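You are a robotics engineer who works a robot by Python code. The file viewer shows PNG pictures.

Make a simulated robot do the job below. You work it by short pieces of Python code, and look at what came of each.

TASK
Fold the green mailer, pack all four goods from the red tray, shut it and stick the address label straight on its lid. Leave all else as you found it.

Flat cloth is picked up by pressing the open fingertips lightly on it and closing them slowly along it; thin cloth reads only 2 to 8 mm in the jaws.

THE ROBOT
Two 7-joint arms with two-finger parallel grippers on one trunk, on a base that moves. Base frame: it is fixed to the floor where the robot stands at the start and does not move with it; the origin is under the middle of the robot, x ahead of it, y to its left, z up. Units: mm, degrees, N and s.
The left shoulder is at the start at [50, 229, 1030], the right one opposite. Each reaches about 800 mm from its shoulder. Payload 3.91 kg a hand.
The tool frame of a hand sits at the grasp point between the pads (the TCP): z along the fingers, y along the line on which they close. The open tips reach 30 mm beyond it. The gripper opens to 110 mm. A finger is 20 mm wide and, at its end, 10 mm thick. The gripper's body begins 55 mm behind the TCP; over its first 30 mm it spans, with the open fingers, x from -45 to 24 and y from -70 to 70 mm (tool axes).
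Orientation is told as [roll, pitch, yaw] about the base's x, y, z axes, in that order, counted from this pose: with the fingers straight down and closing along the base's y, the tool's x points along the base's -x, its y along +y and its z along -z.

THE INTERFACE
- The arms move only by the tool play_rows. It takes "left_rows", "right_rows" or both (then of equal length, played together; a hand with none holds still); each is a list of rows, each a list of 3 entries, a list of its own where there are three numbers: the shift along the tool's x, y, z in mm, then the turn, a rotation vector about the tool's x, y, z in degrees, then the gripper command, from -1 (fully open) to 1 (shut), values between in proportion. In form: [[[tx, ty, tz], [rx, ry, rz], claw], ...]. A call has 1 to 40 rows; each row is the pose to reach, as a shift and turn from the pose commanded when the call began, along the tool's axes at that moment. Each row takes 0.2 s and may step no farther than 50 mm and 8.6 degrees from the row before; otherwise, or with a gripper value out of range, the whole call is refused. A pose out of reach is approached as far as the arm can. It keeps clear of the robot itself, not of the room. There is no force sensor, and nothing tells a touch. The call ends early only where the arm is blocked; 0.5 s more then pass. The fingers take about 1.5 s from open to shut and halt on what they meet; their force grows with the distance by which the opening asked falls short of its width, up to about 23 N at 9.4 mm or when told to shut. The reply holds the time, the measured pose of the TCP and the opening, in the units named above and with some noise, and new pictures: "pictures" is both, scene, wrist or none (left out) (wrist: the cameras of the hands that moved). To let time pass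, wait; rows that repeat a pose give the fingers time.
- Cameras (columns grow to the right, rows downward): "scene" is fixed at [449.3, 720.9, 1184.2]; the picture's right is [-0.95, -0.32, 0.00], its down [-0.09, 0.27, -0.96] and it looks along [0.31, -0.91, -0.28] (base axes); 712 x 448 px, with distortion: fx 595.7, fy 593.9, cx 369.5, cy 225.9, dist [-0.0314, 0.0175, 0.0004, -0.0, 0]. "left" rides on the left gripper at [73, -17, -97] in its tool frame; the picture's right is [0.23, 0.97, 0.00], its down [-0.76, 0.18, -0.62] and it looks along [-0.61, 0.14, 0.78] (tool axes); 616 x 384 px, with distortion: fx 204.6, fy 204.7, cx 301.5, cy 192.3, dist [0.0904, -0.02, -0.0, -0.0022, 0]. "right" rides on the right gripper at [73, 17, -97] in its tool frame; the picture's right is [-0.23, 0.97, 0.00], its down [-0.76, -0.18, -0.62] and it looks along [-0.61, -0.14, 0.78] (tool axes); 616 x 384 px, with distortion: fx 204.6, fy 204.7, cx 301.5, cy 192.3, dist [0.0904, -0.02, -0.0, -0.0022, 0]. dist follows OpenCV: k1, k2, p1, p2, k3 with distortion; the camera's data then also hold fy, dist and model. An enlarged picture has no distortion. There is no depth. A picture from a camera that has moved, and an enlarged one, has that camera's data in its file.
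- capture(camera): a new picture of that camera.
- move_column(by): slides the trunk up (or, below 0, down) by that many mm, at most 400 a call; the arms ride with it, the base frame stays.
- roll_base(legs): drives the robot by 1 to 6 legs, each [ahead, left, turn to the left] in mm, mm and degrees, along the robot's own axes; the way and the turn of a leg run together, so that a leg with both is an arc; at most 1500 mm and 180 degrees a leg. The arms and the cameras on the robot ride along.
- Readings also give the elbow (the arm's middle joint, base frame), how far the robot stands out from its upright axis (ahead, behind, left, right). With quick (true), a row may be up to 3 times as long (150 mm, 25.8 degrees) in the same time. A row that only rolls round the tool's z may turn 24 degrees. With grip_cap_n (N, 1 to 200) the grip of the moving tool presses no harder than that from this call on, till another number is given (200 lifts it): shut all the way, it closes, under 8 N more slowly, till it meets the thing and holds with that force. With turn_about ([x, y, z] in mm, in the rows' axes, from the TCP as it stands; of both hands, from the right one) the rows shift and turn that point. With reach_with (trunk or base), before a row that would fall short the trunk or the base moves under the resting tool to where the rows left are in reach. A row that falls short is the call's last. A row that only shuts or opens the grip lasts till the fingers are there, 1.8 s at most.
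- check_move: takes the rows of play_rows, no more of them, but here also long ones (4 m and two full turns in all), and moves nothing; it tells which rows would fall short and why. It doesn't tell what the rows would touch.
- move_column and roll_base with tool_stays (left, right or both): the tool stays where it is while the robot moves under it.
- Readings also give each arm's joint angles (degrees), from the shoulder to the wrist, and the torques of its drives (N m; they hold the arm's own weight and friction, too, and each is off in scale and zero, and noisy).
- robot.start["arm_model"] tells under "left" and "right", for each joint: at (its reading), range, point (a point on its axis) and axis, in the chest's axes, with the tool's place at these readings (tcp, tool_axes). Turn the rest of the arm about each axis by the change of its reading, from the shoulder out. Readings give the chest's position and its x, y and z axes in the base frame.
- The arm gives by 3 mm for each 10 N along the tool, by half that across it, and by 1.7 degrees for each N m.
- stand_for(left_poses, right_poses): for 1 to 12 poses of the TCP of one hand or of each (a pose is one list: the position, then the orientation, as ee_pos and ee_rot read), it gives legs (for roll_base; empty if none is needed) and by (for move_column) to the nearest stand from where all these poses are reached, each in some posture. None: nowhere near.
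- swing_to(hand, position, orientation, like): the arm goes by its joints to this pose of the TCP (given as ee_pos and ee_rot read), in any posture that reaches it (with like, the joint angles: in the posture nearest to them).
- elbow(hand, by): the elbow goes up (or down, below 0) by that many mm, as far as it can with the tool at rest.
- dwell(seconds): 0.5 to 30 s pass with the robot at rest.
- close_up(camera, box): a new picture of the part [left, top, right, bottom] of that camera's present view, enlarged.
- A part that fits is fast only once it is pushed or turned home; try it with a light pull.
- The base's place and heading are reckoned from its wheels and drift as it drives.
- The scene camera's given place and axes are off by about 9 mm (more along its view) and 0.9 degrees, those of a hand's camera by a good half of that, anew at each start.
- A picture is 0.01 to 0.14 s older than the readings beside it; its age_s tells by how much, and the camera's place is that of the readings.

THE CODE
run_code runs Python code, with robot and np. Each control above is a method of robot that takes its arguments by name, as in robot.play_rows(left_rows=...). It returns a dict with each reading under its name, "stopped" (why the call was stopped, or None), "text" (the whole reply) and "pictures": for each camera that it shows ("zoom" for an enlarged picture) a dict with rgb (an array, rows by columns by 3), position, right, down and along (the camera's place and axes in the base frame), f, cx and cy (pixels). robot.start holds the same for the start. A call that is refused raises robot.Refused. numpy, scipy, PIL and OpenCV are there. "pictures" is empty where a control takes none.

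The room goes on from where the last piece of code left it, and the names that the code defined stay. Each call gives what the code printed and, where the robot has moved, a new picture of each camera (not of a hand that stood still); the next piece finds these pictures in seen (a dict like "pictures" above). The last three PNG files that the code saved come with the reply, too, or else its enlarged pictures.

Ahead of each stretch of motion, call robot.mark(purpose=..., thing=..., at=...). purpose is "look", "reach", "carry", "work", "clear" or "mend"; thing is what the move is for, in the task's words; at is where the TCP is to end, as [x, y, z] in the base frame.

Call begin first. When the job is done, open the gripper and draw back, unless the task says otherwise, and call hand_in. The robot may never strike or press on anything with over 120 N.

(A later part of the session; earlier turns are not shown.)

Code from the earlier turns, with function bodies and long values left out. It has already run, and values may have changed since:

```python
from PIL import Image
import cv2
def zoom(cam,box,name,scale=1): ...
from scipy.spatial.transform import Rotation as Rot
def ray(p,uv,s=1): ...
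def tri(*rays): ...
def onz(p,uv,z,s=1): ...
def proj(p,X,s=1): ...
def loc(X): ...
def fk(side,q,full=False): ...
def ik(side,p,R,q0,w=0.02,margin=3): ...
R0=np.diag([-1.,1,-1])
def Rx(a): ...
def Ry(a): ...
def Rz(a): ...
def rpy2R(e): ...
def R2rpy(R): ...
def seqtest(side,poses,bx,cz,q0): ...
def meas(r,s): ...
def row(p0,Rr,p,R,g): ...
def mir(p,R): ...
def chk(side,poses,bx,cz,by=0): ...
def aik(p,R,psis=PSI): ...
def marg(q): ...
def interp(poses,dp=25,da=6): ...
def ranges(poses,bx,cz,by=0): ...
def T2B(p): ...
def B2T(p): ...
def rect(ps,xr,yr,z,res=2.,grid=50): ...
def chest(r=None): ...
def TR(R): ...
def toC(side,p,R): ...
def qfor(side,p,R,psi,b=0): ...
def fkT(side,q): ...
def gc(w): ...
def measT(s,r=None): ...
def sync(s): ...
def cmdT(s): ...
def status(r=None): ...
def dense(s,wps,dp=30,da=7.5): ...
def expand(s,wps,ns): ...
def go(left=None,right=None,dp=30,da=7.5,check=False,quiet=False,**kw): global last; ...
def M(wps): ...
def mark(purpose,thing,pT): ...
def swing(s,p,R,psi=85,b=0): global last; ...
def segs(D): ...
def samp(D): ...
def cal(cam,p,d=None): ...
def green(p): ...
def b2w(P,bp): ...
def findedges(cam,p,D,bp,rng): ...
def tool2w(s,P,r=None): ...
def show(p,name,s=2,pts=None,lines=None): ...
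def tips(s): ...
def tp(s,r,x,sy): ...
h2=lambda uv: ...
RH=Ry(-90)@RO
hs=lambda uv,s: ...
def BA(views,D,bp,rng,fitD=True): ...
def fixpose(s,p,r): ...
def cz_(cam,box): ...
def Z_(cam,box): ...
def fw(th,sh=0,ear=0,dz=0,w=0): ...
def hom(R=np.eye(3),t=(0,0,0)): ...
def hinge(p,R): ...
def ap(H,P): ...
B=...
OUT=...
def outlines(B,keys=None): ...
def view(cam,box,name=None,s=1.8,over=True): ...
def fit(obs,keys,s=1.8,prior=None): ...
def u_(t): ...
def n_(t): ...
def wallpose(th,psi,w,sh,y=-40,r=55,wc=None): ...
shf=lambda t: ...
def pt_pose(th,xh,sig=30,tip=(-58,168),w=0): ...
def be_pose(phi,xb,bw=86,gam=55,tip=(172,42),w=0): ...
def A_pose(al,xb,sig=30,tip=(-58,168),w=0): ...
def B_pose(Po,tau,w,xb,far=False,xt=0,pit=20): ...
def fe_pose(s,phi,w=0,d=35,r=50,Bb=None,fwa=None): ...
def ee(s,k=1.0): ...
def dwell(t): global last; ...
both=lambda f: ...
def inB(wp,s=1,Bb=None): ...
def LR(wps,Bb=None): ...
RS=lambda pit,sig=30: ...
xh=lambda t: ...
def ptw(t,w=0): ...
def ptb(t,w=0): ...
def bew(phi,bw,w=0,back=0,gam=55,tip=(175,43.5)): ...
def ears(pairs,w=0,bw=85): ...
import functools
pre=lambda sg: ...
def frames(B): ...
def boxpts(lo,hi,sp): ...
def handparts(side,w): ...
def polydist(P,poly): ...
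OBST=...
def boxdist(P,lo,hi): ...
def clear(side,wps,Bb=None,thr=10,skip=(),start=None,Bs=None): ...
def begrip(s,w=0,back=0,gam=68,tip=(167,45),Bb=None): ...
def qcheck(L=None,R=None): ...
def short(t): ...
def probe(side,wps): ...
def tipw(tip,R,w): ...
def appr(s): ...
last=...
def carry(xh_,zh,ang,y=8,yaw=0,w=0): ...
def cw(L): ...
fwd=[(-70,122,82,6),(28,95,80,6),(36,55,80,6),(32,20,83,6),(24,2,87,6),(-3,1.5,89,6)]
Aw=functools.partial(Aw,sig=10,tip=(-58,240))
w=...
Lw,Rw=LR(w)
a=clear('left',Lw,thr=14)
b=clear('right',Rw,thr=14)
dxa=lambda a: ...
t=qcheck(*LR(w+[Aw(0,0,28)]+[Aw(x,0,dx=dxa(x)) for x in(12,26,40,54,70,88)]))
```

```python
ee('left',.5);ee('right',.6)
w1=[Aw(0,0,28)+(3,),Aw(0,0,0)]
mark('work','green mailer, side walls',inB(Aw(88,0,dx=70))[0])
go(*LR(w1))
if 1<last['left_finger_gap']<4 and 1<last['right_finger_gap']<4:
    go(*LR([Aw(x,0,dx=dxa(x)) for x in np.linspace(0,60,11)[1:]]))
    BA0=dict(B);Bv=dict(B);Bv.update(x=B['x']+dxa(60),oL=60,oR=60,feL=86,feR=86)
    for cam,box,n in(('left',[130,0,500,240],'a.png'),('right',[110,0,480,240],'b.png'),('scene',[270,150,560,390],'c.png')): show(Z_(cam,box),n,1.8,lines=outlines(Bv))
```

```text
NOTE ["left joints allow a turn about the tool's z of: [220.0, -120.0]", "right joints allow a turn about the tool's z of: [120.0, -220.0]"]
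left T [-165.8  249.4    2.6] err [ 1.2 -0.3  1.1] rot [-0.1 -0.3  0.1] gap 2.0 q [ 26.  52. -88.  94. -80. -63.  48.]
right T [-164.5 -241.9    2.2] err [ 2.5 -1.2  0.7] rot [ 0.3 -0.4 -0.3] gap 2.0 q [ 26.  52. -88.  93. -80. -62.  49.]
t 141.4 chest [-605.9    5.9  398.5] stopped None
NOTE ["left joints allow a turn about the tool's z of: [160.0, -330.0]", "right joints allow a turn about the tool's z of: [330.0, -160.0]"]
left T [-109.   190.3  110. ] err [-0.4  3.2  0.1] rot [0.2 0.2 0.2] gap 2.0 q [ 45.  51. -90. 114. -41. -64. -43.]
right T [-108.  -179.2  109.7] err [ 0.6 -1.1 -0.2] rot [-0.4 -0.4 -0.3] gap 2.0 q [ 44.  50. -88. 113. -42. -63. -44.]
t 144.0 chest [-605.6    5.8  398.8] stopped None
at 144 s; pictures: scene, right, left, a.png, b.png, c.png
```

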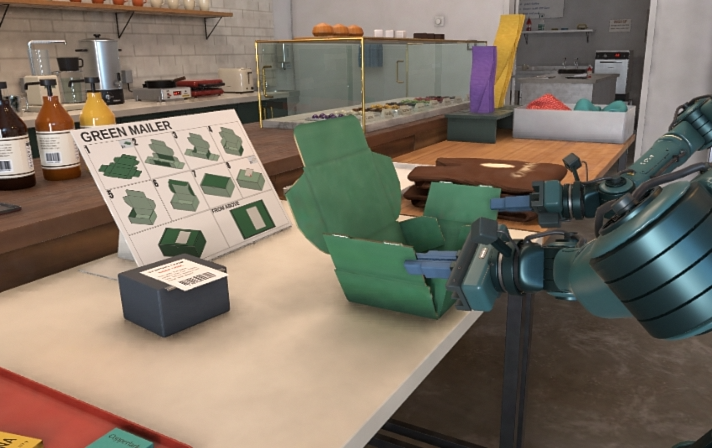

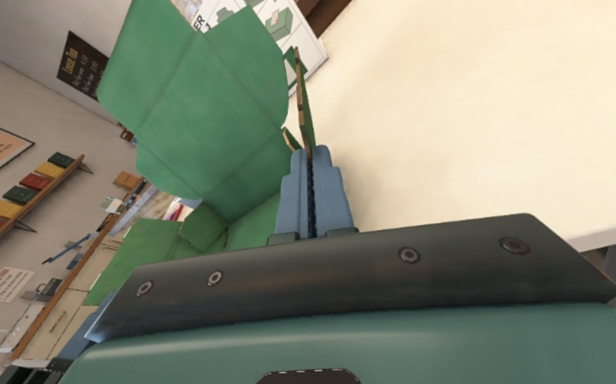

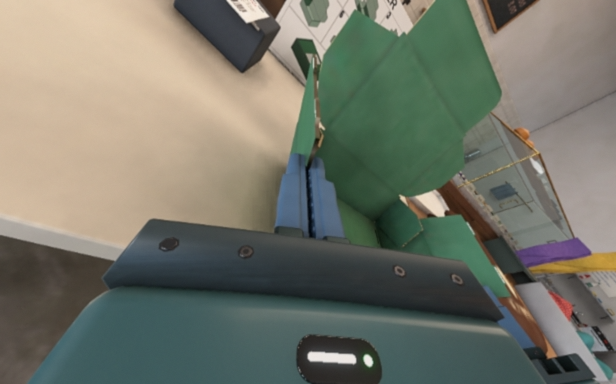

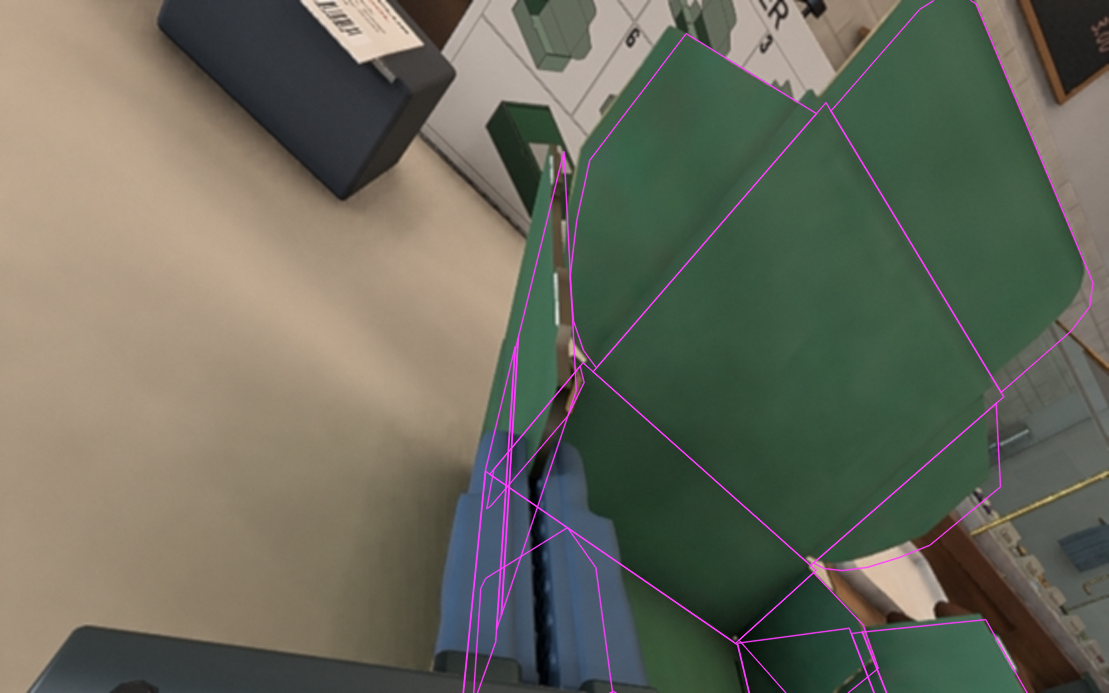

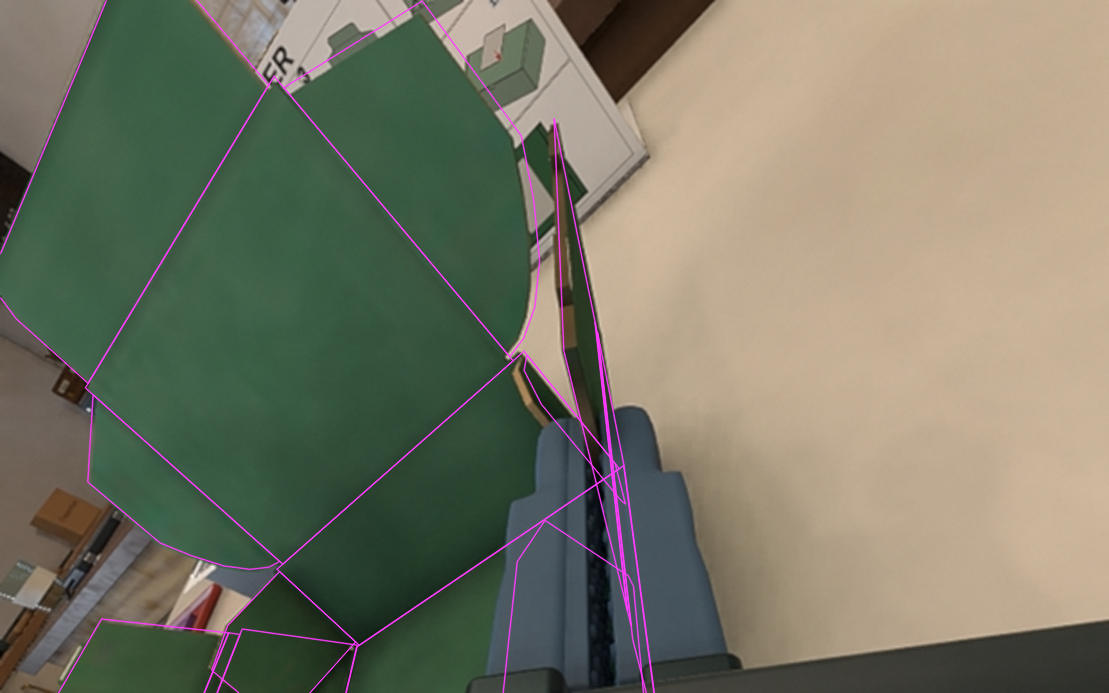

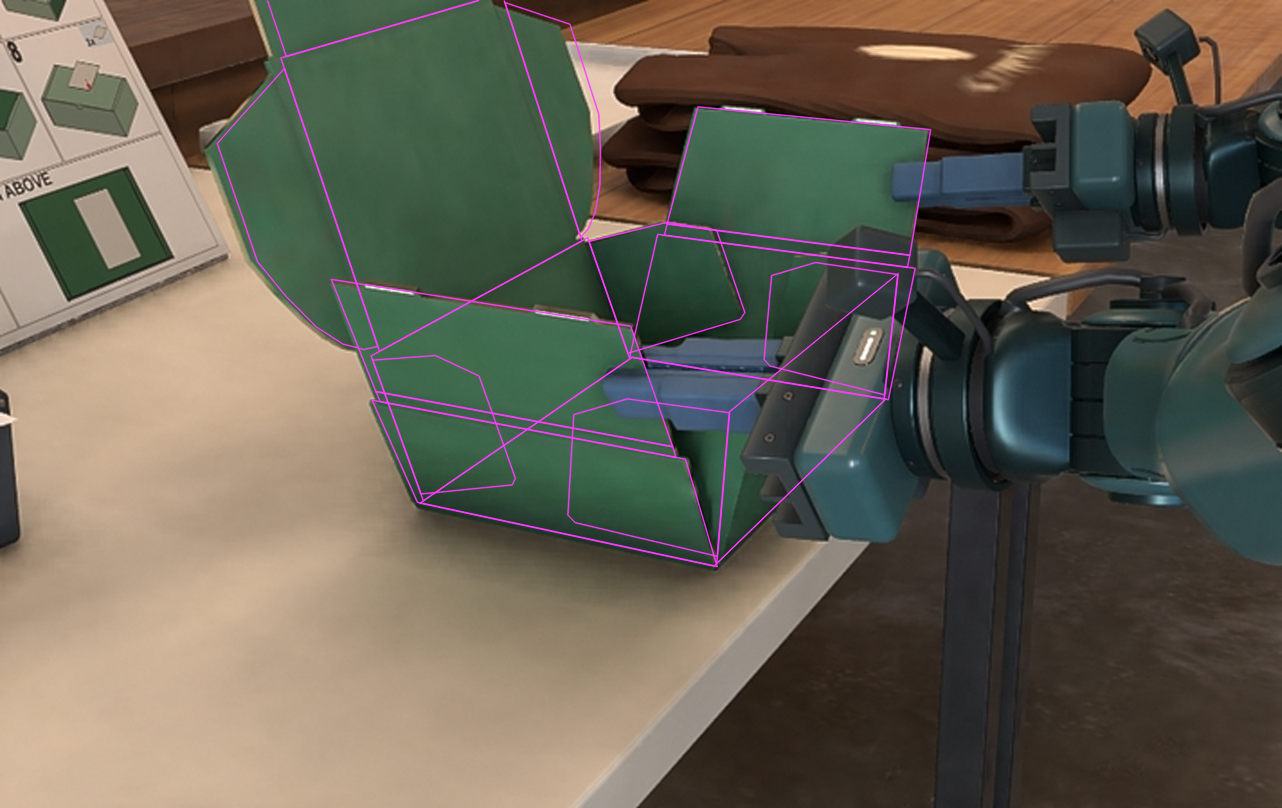

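```python
w2=[Aw(x,0,dx=dxa(x)) for x in(67,74,81,87,91)]
w3=[Aw(x,0,dx=70) for x in(83,75,67,58)]
t=qcheck(*LR(w2+w3));print(short(t))
if 'short' not in t:
    go(*LR(w2));
    Bv.update(x=B['x']+70,oL=90,oR=90,feL=90,feR=90,beL=90,beR=90)
    for cam,box,n in(('left',[130,0,616,240],'a.png'),('scene',[270,150,560,390],'c.png')): show(Z_(cam,box),n,1.8,lines=outlines(Bv))
    dwell(2.5)
    go(*LR(w3+[Aw(58,0,w=44,dx=70)]))
    Bv.update(oL=52,oR=52,feL=84,feR=84,beL=76,beR=76)
    ps=Z_('scene',[270,150,560,390]);show(ps,'b.png',1.8,lines=outlines(Bv))
```

```text
ok
NOTE ["left joints allow a turn about the tool's z of: [130.0, -280.0]", "right joints allow a turn about the tool's z of: [270.0, -130.0]"]
left T [-97.2 121.8 128.5] err [-0.1 -0.5  1.8] rot [0.6 0.3 0.3] gap 2.0 q [ 53.  37. -95. 112. -30. -79. -80.]
right T [ -96.6 -113.3  127.9] err [0.4 0.  1.2] rot [-0.2 -0.6  0.1] gap 2.0 q [ 52.  37. -94. 111. -32. -78. -80.]
t 145.4 chest [-605.9    5.9  398.2] stopped None
NOTE ["left joints allow a turn about the tool's z of: [160.0, -330.0]", "right joints allow a turn about the tool's z of: [330.0, -160.0]"]
left T [-96.6 191.6 108.6] err [0.4 0.7 0.9] rot [0.1 0.2 0.1] gap 44.1 q [ 44.  51. -88. 111. -41. -61. -40.]
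right T [ -96.6 -181.2  106.1] err [ 0.4  0.6 -1.6] rot [ 0.1 -0.  -0.1] gap 44.3 q [ 44.  50. -88. 110. -42. -60. -40.]
t 150.3 chest [-604.1    6.8  399.1] stopped None
at 150 s; pictures: scene, right, left, a.png, c.png, b.png
```

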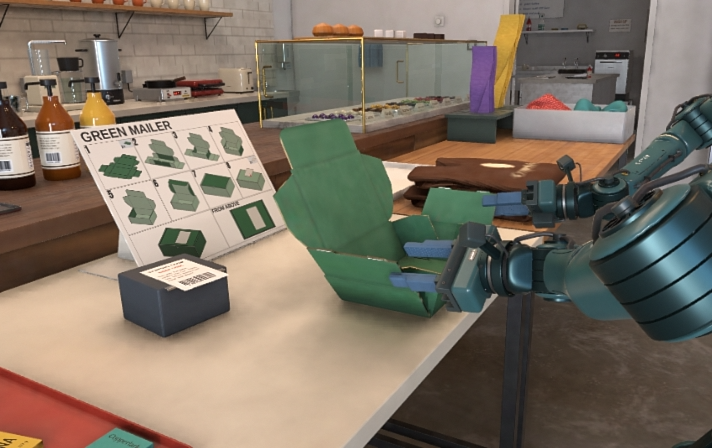

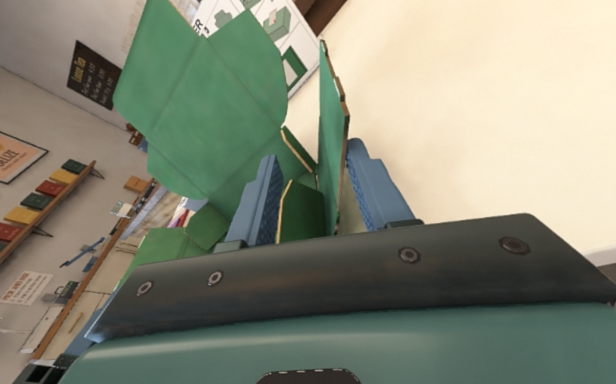

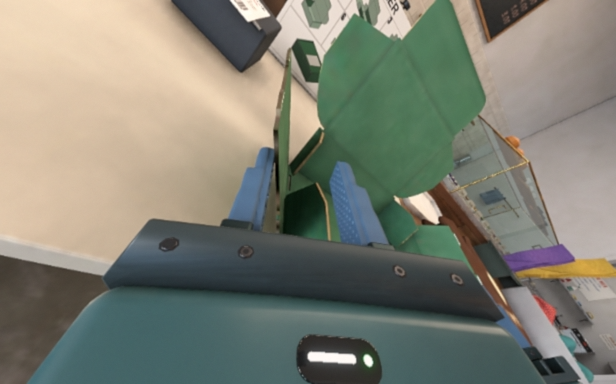

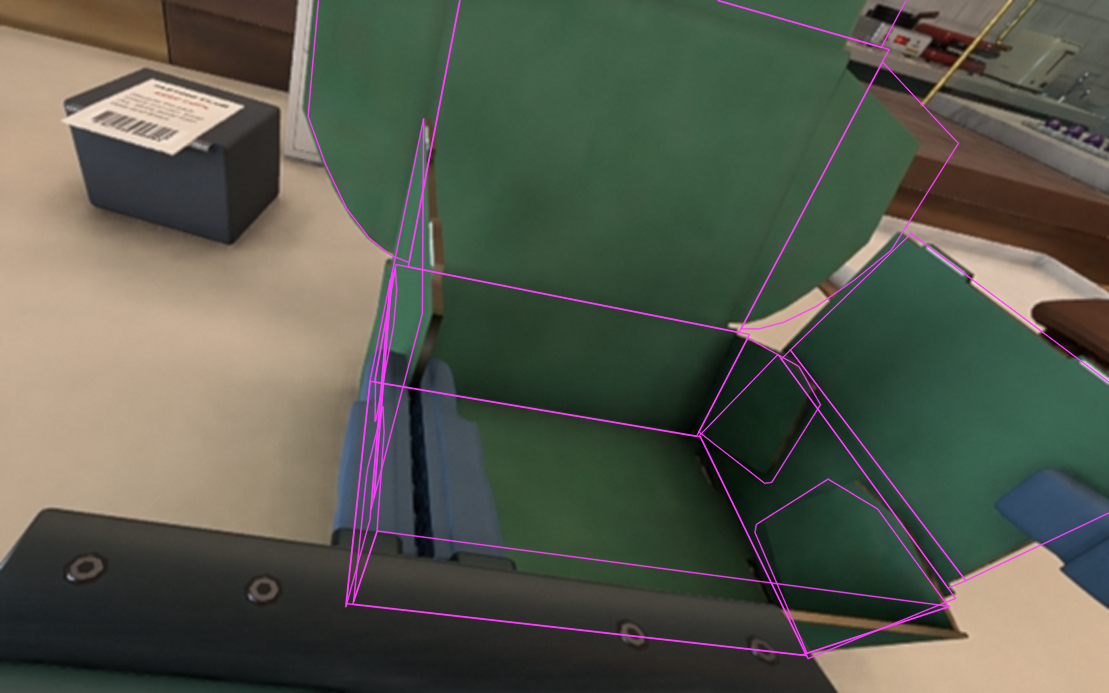

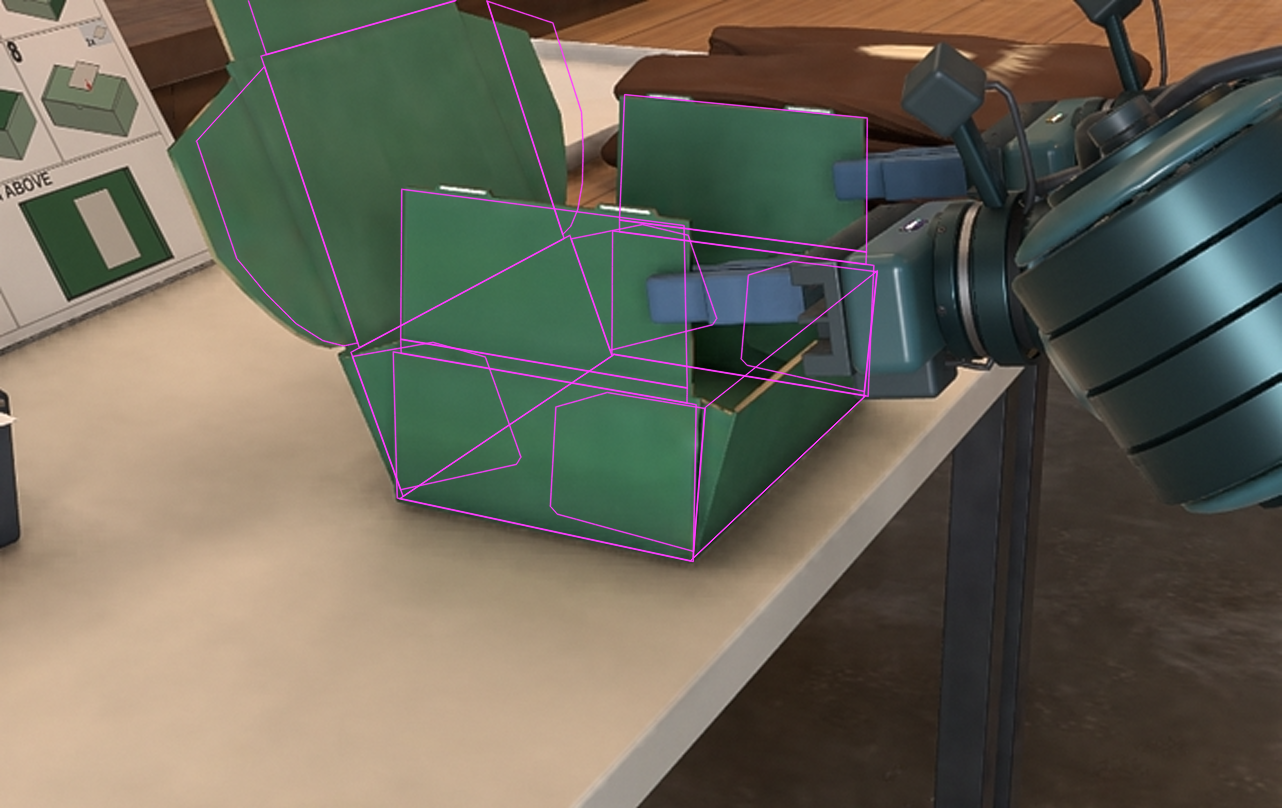

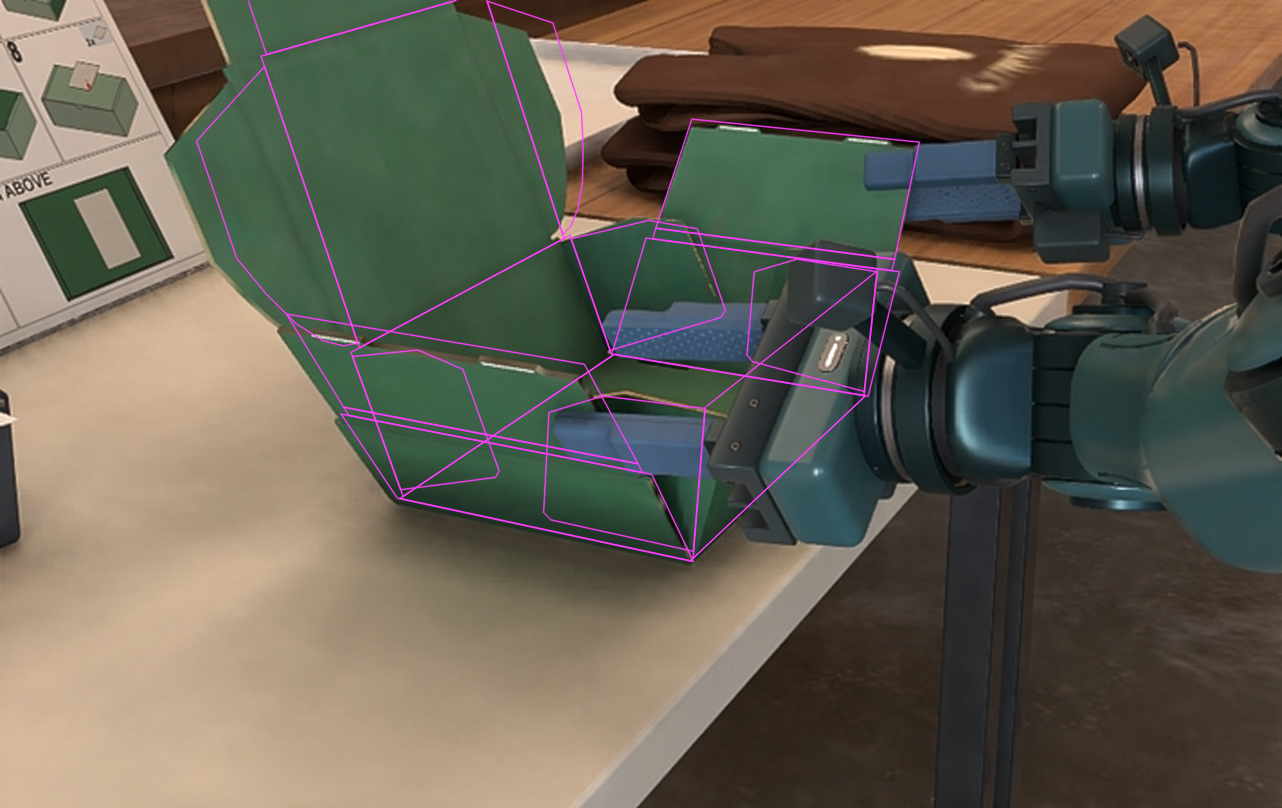

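```python
B.update(Bv);B.update(oL=47,oR=47,bw=63,fw=78)
pl,_=view('left',[200,0,520,270],'a.png');pr,_=view('right',[96,0,416,270],'b.png');ps,_=view('scene',[260,110,560,340],'c.png')
Rn=cmdT('left')[1]
for Rr in(Rx(-55)@R0,Rx(-55)@Ry(-20)@Rz(180)@R0):
    print(np.degrees(Rot.from_matrix(Rr@Rn.T).magnitude()))
    ranges([('e',(-10,270,70),Rr)],-605,398,6)
```

```text
165.27445506658404
e far
63.871957643259016
      e  |######++++++++.................++++++#++......+++............ |..+++##########################################++............
at 150 s; pictures: a.png, b.png, c.png
```

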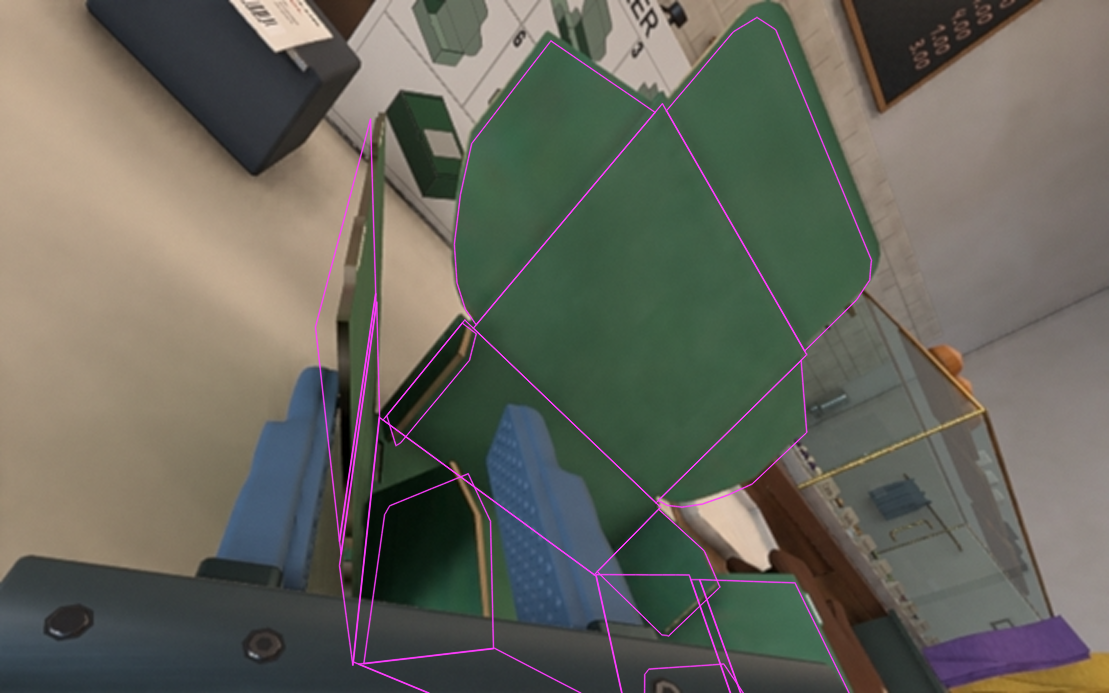

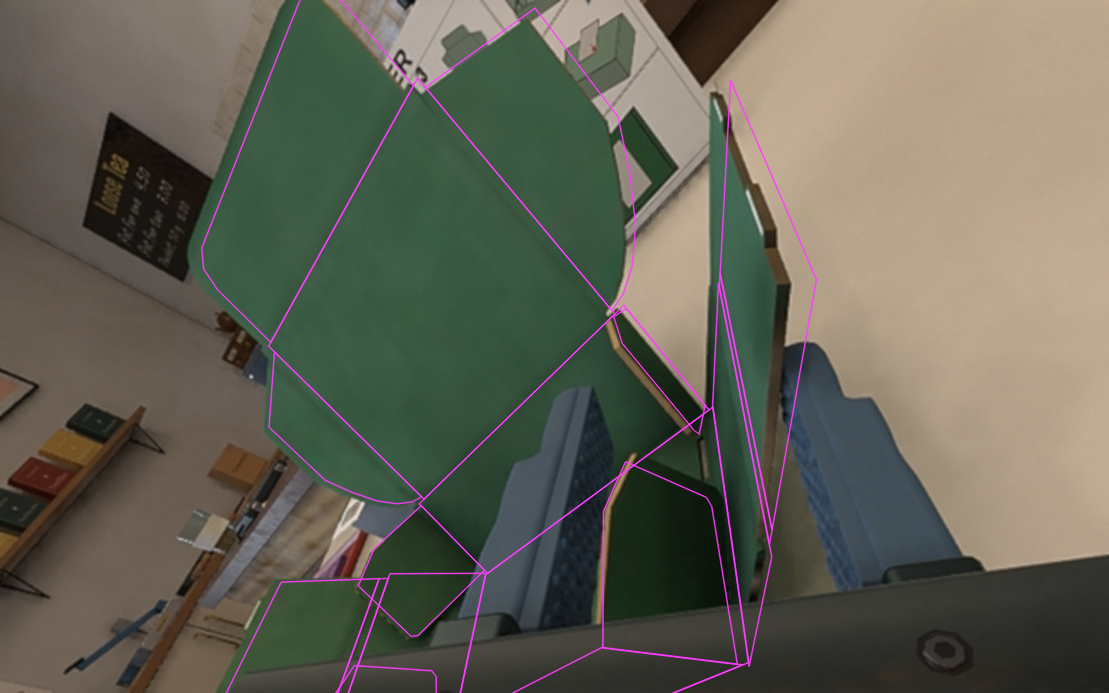

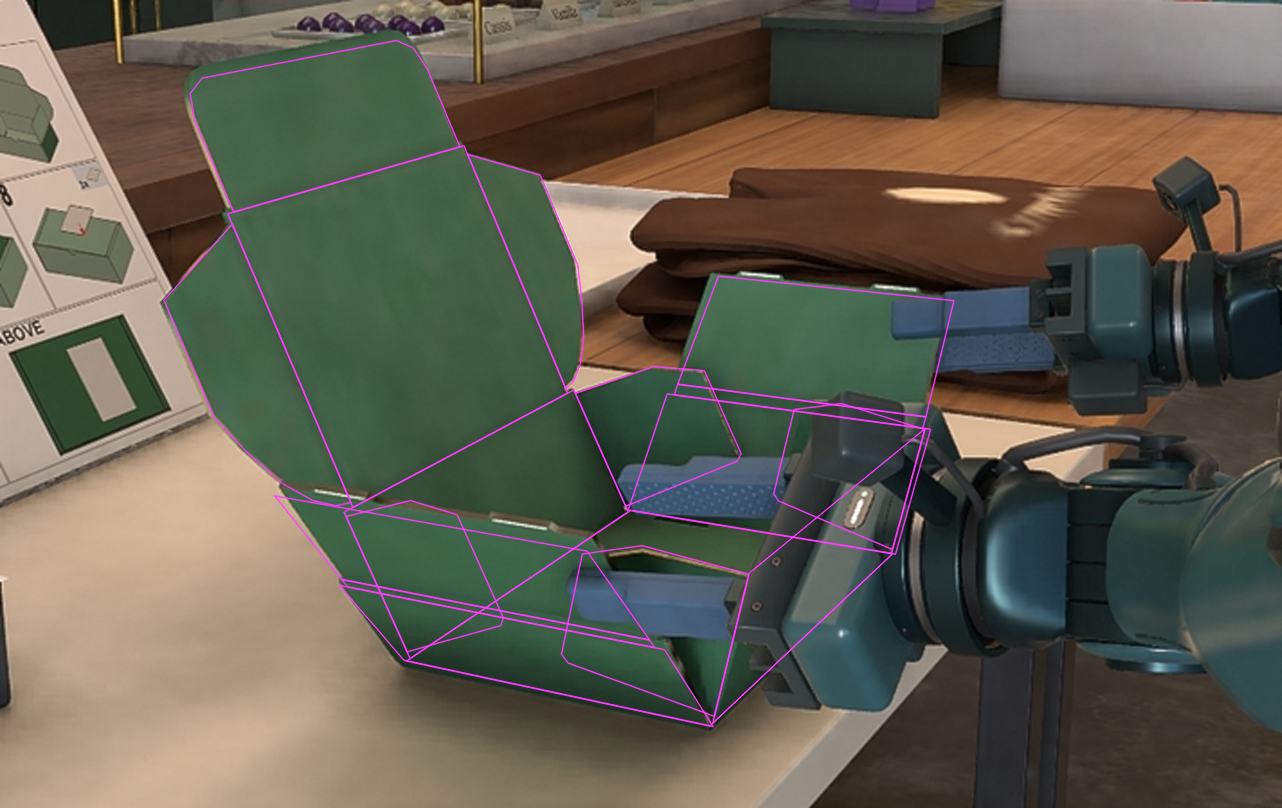

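```python
OUT['flap']=[(300,-105),(351,-105),(364,-100),(370,-87),(370,87),(364,100),(351,105),(300,105)]
B.update(s1L=2,s2L=2,s1R=2,s2R=2,oL=47.5,oR=47.5,feL=80,feR=80,beL=74,beR=74)
def Bo(Po,tau,w,xt=2,pit=20):
    R=Rx(-tau)@Ry(-pit)@Rz(180)@R0;e=Rx(-tau)@np.array([0,1,0.])
    return (np.array([xt,Po[0],Po[1]])-e*w/2-30*R[:,2],R,w)
def Bb_(Pb,tau,w=46,**k):
    t=np.radians(tau);return Bo((Pb[0]+(w+10)*np.cos(t),Pb[1]-(w+10)*np.sin(t)),tau,w,**k)
def stageB(**k):
    s1=[Bb_((200,76),55,**k),Bb_((180,84),53,**k),Bb_((164,93),50,**k),Bb_((147,99),46,**k),Bb_((130,102),42,**k),Bb_((112,101),38,**k),Bb_((92,97),33,**k),Bo((124.5,62),28,46,**k)]
    s2=[Bo((124,54),19,46,**k),Bo((123.5,46),10,45,**k),Bo((123,38),3,41,**k),Bo((123,32),0,33,**k),Bo((123,30),0,24,**k)]
    return s1,s2
ret=Aw(58,0,w=44,dx=0,back=38)
for pit in(12,20,30):
    s1,s2=stageB(pit=pit)
    ent=[ret,((-112,252,108),Rz(-22)@Rx(65)@Ry(12)@RH,46),tipw((-45,285,72),Rx(-55)@Ry(-pit-22)@Rz(180)@R0,46),Bb_((240,80),55,pit=pit)]
    print(pit,dense('left',LR(ent+s1+s2)[0]),short(qcheck(*LR(ent+s1+s2))))
    if pit==20:
        clear('left',LR(ent)[0],thr=12)
        for wp in ent+s1[::3]+s2[-1:]:
            p,R,_=inB(wp);print([qfor('left',p,R,psi).round().astype(int).tolist() for psi in(60,85,110)])
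```

```text
12 [2, 3, 8, 3, 2, 1, 1, 1, 1, 1, 1, 1, 2, 2, 1, 1, 1] ok
20 [2, 3, 7, 3, 2, 1, 1, 1, 1, 1, 1, 1, 2, 2, 1, 1, 1] ok
left clear: {('f-', 's2L'): (0.0, 0.12), ('f+', 's2L'): (9.1, 2.19)}
[[7, 45, -48, 118, -47, -48, -61], [37, 54, -84, 118, -45, -64, -43], [70, 49, -124, 118, -38, -78, -26]]
[[-3, 50, -32, 112, -59, -28, -54], [26, 63, -71, 112, -60, -46, -36], [69, 60, -124, 112, -54, -64, -22]]
[[14, 56, -28, 89, 112, -30, -178], [42, 67, -71, 89, 159, -17, 149], [84, 64, -128, 89, -131, -22, 95]]
[[46, 44, -50, 56, 121, -60, 171], [61, 48, -83, 56, 148, -51, 161], [77, 46, -118, 56, -180, -48, 146]]
[[44, 42, -50, 61, 117, -55, 176], [60, 47, -83, 61, 145, -46, 165], [78, 44, -117, 61, 180, -42, 148]]
[[47, 41, -51, 74, 96, -53, -162], [66, 46, -84, 74, 120, -38, -168], [86, 43, -119, 74, 158, -28, 171]]
[[50, 34, -53, 80, 72, -60, -143], [69, 40, -84, 80, 88, -44, -139], [88, 37, -115, 80, 111, -28, -144]]
[[52, 18, -57, 74, 36, -81, -136], [67, 23, -83, 74, 53, -70, -124], [82, 21, -109, 74, 70, -57, -116]]
30 [2, 3, 6, 3, 2, 1, 1, 1, 1, 1, 1, 1, 2, 2, 1, 1, 1] ok
at 150 s; pictures: scene
```

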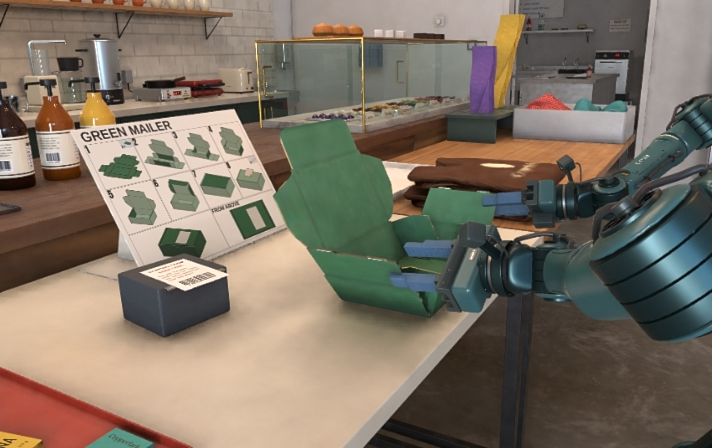

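```python
import inspect
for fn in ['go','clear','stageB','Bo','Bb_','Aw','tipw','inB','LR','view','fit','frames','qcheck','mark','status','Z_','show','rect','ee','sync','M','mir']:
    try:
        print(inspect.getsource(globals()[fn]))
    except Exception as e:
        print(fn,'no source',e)
print(B)
status()
```

```text
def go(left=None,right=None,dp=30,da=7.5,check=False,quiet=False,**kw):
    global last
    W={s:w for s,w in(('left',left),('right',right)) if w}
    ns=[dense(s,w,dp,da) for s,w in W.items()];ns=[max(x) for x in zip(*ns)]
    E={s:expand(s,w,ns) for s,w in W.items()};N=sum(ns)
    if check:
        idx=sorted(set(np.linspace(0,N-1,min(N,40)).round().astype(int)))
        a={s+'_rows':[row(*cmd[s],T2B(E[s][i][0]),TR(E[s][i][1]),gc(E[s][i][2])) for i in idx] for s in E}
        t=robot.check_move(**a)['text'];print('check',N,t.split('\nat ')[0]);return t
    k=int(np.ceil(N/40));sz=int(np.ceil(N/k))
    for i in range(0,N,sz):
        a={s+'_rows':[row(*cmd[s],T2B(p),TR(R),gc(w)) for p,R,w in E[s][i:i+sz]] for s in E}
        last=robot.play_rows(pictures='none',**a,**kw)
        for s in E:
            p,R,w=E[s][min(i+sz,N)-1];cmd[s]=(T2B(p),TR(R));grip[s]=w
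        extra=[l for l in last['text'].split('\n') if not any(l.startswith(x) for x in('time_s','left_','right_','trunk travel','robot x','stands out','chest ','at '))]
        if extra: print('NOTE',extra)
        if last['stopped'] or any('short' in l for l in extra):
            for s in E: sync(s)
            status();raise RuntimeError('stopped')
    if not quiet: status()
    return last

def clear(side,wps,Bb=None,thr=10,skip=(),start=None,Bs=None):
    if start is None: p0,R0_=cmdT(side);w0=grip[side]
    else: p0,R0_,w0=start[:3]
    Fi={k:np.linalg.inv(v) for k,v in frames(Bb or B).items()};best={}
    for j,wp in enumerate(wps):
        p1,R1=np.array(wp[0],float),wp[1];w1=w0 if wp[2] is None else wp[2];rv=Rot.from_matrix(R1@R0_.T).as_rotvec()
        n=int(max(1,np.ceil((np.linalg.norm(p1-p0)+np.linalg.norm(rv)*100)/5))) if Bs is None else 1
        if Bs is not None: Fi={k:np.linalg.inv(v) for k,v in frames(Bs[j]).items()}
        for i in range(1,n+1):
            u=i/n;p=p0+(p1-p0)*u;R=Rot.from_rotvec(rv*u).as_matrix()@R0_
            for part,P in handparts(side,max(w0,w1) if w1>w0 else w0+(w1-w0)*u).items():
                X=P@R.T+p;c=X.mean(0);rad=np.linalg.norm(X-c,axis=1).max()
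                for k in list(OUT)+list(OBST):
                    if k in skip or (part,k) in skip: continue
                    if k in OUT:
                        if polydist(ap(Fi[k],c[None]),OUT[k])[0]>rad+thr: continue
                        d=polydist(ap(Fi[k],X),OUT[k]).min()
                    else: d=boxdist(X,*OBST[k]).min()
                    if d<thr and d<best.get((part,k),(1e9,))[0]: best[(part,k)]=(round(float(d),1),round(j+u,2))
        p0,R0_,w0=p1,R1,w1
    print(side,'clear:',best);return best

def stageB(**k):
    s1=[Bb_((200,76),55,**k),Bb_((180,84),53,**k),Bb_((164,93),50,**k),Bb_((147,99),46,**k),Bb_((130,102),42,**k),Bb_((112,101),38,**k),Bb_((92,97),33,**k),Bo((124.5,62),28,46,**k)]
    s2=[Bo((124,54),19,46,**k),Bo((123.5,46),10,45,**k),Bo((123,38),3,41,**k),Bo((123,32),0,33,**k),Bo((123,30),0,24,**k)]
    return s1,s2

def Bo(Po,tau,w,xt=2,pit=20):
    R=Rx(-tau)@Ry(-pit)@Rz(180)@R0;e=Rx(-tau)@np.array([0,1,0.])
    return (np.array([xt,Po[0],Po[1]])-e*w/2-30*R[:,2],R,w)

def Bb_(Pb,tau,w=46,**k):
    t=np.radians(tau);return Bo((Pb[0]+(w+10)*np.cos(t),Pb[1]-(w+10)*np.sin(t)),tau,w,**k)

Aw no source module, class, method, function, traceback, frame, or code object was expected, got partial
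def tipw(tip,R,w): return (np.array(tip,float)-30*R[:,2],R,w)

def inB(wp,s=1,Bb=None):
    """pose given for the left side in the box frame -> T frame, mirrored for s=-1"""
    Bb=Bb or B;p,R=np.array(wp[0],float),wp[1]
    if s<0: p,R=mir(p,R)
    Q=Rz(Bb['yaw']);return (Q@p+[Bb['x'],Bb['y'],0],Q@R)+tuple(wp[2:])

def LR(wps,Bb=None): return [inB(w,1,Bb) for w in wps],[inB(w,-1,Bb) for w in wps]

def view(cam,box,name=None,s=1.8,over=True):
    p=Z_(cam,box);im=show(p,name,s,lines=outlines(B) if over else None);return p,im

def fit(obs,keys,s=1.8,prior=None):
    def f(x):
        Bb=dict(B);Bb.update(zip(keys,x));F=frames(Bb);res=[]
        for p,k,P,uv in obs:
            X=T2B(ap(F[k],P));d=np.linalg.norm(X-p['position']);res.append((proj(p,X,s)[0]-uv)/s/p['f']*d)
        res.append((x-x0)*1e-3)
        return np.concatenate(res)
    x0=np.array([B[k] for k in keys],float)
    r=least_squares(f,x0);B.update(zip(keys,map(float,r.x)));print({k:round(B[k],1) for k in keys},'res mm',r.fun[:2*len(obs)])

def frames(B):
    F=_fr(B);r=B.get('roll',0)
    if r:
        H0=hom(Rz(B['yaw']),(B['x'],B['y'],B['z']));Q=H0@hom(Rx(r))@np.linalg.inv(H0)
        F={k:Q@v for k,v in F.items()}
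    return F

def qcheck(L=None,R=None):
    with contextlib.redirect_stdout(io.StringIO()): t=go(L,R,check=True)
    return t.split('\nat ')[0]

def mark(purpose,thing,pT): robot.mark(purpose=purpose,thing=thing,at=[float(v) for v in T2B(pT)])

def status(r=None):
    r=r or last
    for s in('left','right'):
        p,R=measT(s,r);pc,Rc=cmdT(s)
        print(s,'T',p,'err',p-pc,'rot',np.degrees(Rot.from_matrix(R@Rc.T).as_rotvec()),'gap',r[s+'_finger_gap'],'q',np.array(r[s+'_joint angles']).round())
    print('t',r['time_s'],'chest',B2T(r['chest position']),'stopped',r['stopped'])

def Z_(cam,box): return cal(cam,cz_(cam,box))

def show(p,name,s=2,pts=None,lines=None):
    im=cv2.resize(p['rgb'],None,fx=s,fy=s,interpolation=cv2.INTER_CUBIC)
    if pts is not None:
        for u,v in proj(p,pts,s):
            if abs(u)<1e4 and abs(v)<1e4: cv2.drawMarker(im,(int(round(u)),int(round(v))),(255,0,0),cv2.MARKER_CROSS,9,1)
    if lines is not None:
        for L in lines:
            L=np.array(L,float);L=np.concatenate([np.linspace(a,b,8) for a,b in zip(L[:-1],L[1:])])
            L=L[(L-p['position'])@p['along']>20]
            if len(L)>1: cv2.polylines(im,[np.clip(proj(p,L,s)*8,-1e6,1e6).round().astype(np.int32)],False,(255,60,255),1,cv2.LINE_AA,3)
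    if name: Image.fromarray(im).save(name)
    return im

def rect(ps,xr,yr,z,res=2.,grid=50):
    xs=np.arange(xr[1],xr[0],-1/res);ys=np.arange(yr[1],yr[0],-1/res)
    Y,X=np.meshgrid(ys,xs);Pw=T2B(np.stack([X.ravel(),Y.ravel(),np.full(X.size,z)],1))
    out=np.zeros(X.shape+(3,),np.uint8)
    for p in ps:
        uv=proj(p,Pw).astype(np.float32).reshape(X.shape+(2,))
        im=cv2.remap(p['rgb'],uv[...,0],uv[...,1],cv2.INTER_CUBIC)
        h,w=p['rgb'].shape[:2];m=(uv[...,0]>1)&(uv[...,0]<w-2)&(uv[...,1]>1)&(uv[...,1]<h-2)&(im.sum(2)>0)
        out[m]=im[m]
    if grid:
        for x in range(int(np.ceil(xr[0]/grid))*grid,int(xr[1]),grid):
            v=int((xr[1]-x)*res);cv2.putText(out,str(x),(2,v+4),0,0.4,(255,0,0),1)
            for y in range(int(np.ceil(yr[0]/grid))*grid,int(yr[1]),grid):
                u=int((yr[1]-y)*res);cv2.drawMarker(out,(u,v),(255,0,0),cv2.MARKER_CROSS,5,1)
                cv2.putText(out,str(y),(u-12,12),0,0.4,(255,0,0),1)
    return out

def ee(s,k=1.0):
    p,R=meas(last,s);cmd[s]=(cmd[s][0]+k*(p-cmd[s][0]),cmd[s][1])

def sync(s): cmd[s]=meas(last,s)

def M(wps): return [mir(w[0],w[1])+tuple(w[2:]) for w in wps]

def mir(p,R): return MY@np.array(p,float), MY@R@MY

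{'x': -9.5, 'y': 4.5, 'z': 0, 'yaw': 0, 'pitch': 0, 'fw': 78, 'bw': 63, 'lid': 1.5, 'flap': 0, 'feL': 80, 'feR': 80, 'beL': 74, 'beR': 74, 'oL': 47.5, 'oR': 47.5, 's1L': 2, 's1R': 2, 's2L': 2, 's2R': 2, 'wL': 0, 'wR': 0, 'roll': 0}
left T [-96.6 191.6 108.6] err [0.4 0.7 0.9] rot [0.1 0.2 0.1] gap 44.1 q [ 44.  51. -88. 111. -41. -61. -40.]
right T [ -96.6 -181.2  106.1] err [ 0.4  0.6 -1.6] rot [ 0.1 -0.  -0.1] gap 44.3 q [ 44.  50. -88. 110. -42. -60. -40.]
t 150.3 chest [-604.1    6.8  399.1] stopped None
at 150 s; pictures: none, as the robot has not moved
```

```python
s=robot.capture(camera='scene')
Image.fromarray(cv2.resize(s['pictures']['scene']['rgb'],None,fx=2,fy=2,interpolation=cv2.INTER_CUBIC)).save('a.png')
p,im=view('left',[0,0,616,384],'b.png')
p2,im2=view('right',[0,0,616,384],'c.png')
print(Aw)
print({k:np.round(v,1).tolist() for k,v in OUT.items()})
print(OBST)
```

```text
functools.partial(<function Aw at 0x7f4d1e8149a0>, sig=10, tip=(-58, 240))
{'floor': [[-76.5, -120.0], [-76.5, 120.0], [76.5, 120.0], [76.5, -120.0]], 'fw': [[-76.5, -117.0], [-149.8, -117.0], [-149.8, 117.0], [-76.5, 117.0]], 'bw': [[76.5, -117.0], [151.5, -117.0], [151.5, 117.0], [76.5, 117.0]], 'lid': [[151.5, -109.5], [300.0, -109.5], [300.0, 109.5], [151.5, 109.5]], 'flap': [[300, -105], [351, -105], [364, -100], [370, -87], [370, 87], [364, 100], [351, 105], [300, 105]], 'beL': [[80.0, 117.0], [149.3, 117.0], [145.9, 164.5], [132.9, 189.8], [83.0, 189.8], [80.0, 186.0]], 'feL': [[-80.0, 117.0], [-149.3, 117.0], [-145.9, 164.5], [-132.9, 189.8], [-83.0, 189.8], [-80.0, 186.0]], 'oL': [[-78, 120], [-78, 195], [78, 195], [78, 120]], 's1L': [[-73.6, 195.0], [-73.6, 202.0], [73.6, 202.0], [73.6, 195.0]], 's2L': [[-73.6, 202.0], [-70.9, 275.5], [70.9, 275.5], [73.6, 202.0]], 'wL':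 [[154.0, 109.5], [156.0, 121.0], [163.0, 135.0], [176.0, 150.0], [195.0, 164.0], [215.0, 175.5], [271.3, 175.5], [294.8, 109.5]], 'beR': [[80.0, -117.0], [149.3, -117.0], [145.9, -164.5], [132.9, -189.8], [83.0, -189.8], [80.0, -186.0]], 'feR': [[-80.0, -117.0], [-149.3, -117.0], [-145.9, -164.5], [-132.9, -189.8], [-83.0, -189.8], [-80.0, -186.0]], 'oR': [[-78, -120], [-78, -195], [78, -195], [78, -120]], 's1R': [[-73.6, -195.0], [-73.6, -202.0], [73.6, -202.0], [73.6, -195.0]], 's2R': [[-73.6, -202.0], [-70.9, -275.5], [70.9, -275.5], [73.6, -202.0]], 'wR': [[154.0, -109.5], [156.0, -121.0], [163.0, -135.0], [176.0, -150.0], [195.0, -164.0], [215.0, -175.5], [271.3, -175.5], [294.8, -109.5]]}
{'table': ((-132, -395, -25), (560, 1000, 0)), 'apron': ((-114, -380, -66), (-80, 980, -25)), 'disp': ((185, 232, 0), (320, 362, 75)), 'card': ((378, -175, 0), (480, 200, 230))}
at 150 s; pictures: a.png, b.png, c.png
```

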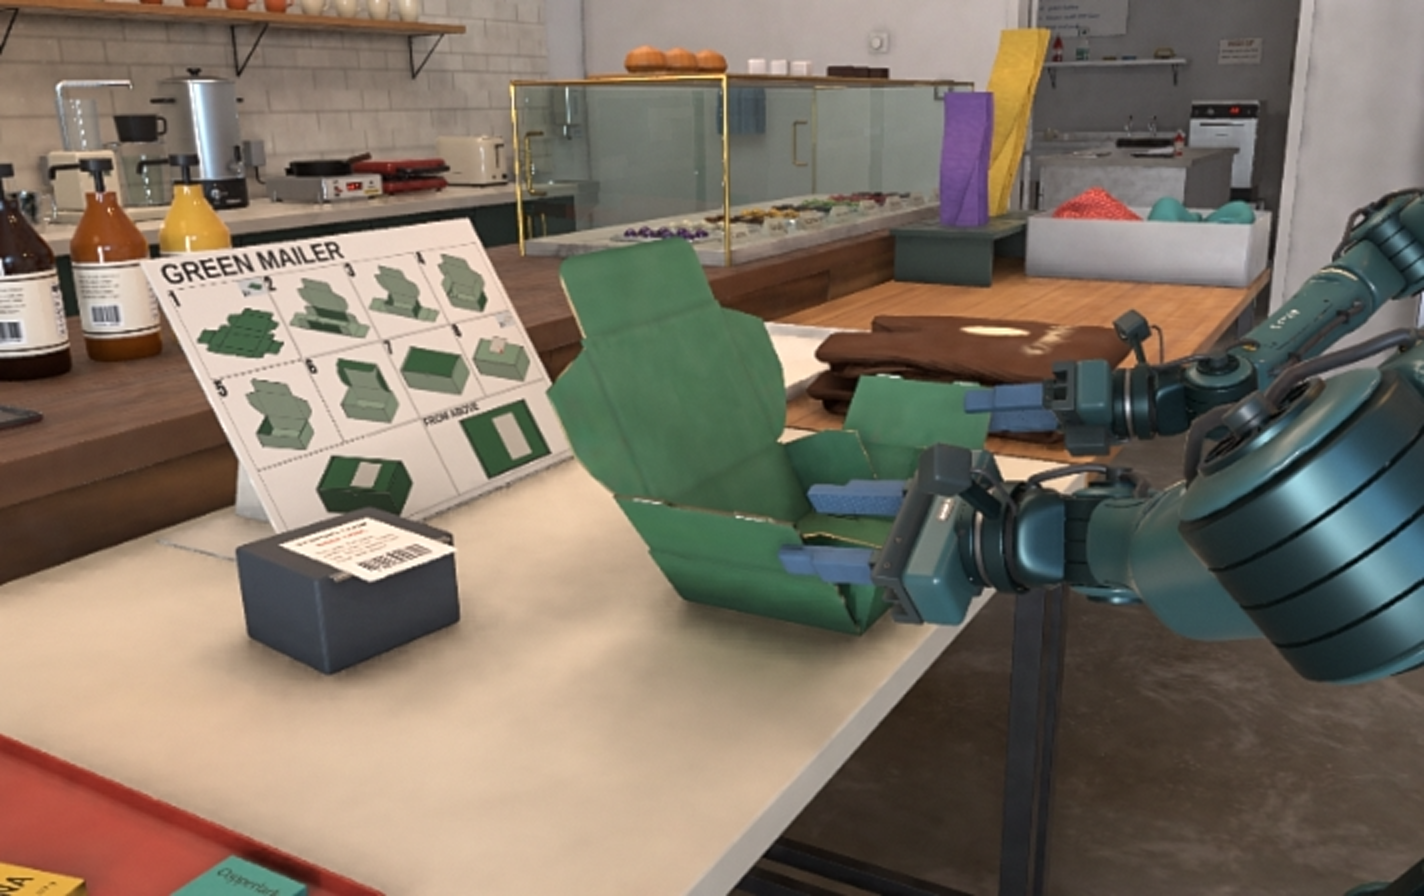

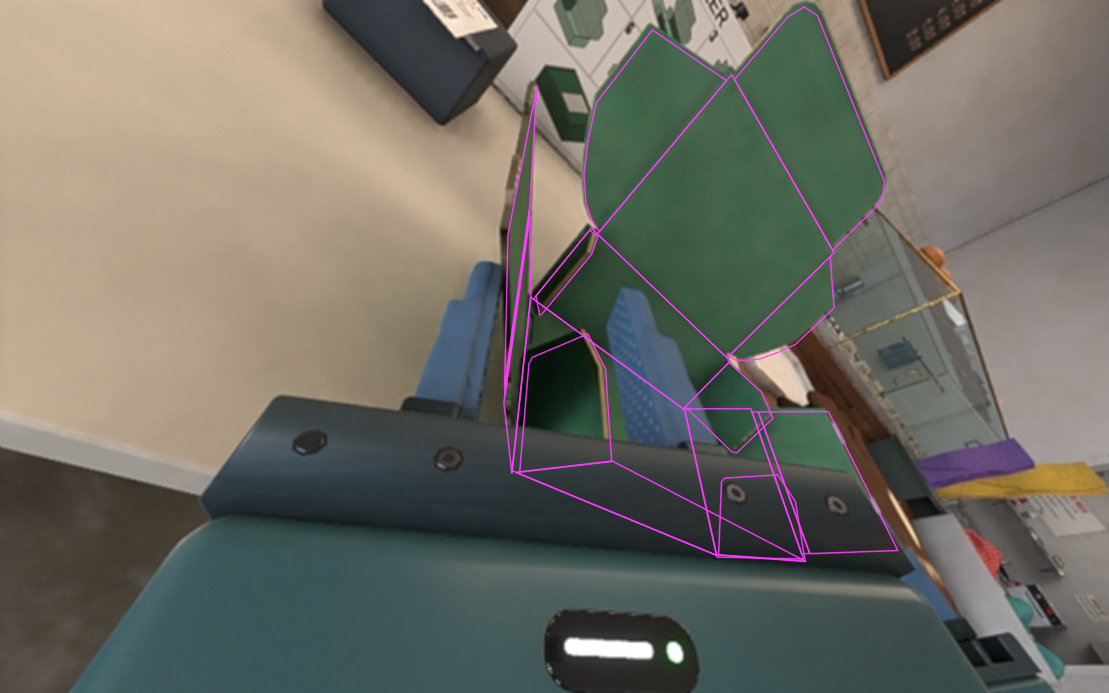

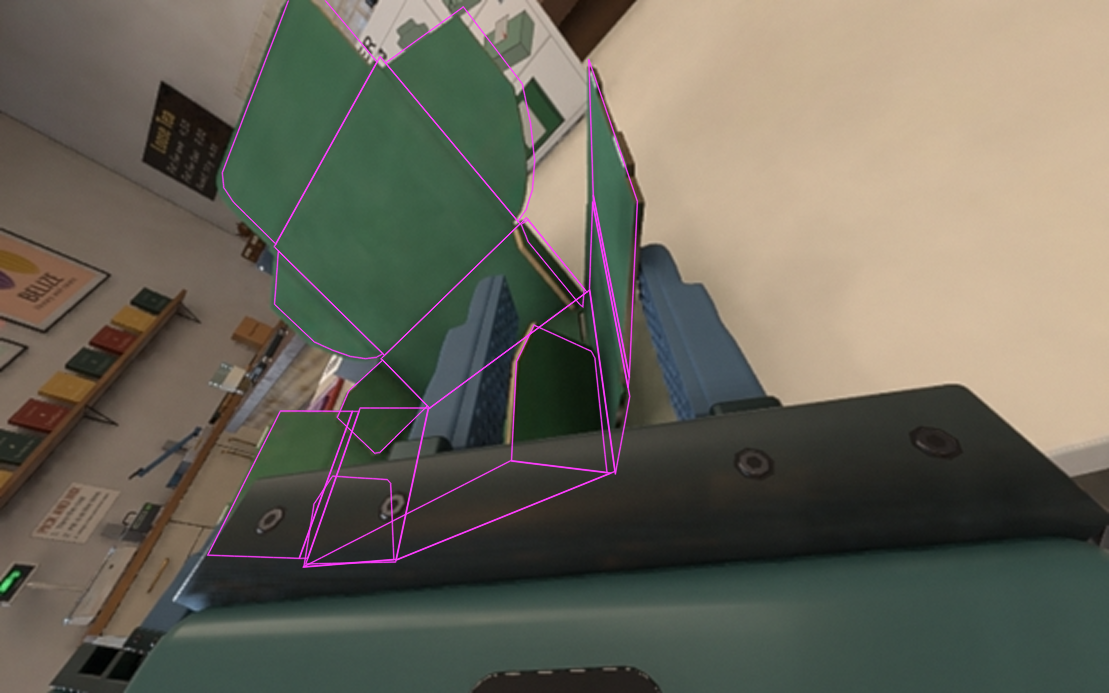

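```python
pit=20
ret=Aw(58,0,w=44,dx=0,back=38)
ent=[ret,((-112,252,108),Rz(-22)@Rx(65)@Ry(12)@RH,46),tipw((-45,285,72),Rx(-55)@Ry(-pit-22)@Rz(180)@R0,46),Bb_((240,80),55,pit=pit)]
s1,s2=stageB(pit=pit)
L,R=LR(ent)
for w in L: print(np.round(w[0],1),np.round(w[1][:,2],2),np.round(w[1][:,0],2))
clear('left',L,thr=15);clear('right',R,thr=15)
for o in (44,40):
    Bb=dict(B);Bb['oL']=Bb['oR']=o
    clear('left',L[1:],Bb=Bb,thr=15,start=L[0])
print(qcheck(*LR(ent+s1+s2))[:1500])
```

```text
[-134.5  194.3  113.3] [ 1.  -0.1 -0.1] [0.2 0.5 0.8]
[-121.5  256.5  108. ] [ 1.  -0.2 -0.1] [0.2 0.4 0.9]
[-74.6 307.8  84.8] [ 0.7 -0.6 -0.4] [0.7 0.6 0.4]
[-17.8 286.5  69.1] [ 0.3 -0.8 -0.5] [0.9 0.3 0.2]
left clear: {('f-', 's2L'): (0.0, 0.12), ('f+', 's2L'): (9.1, 2.19)}
right clear: {('f+', 's2R'): (0.0, 0.12), ('f-', 's2R'): (9.1, 2.19)}
left clear: {('f+', 's2L'): (4.2, 1.31)}
left clear: {('f+', 's2L'): (0.0, 1.47)}
every row is in reach
at 150 s; pictures: scene
```

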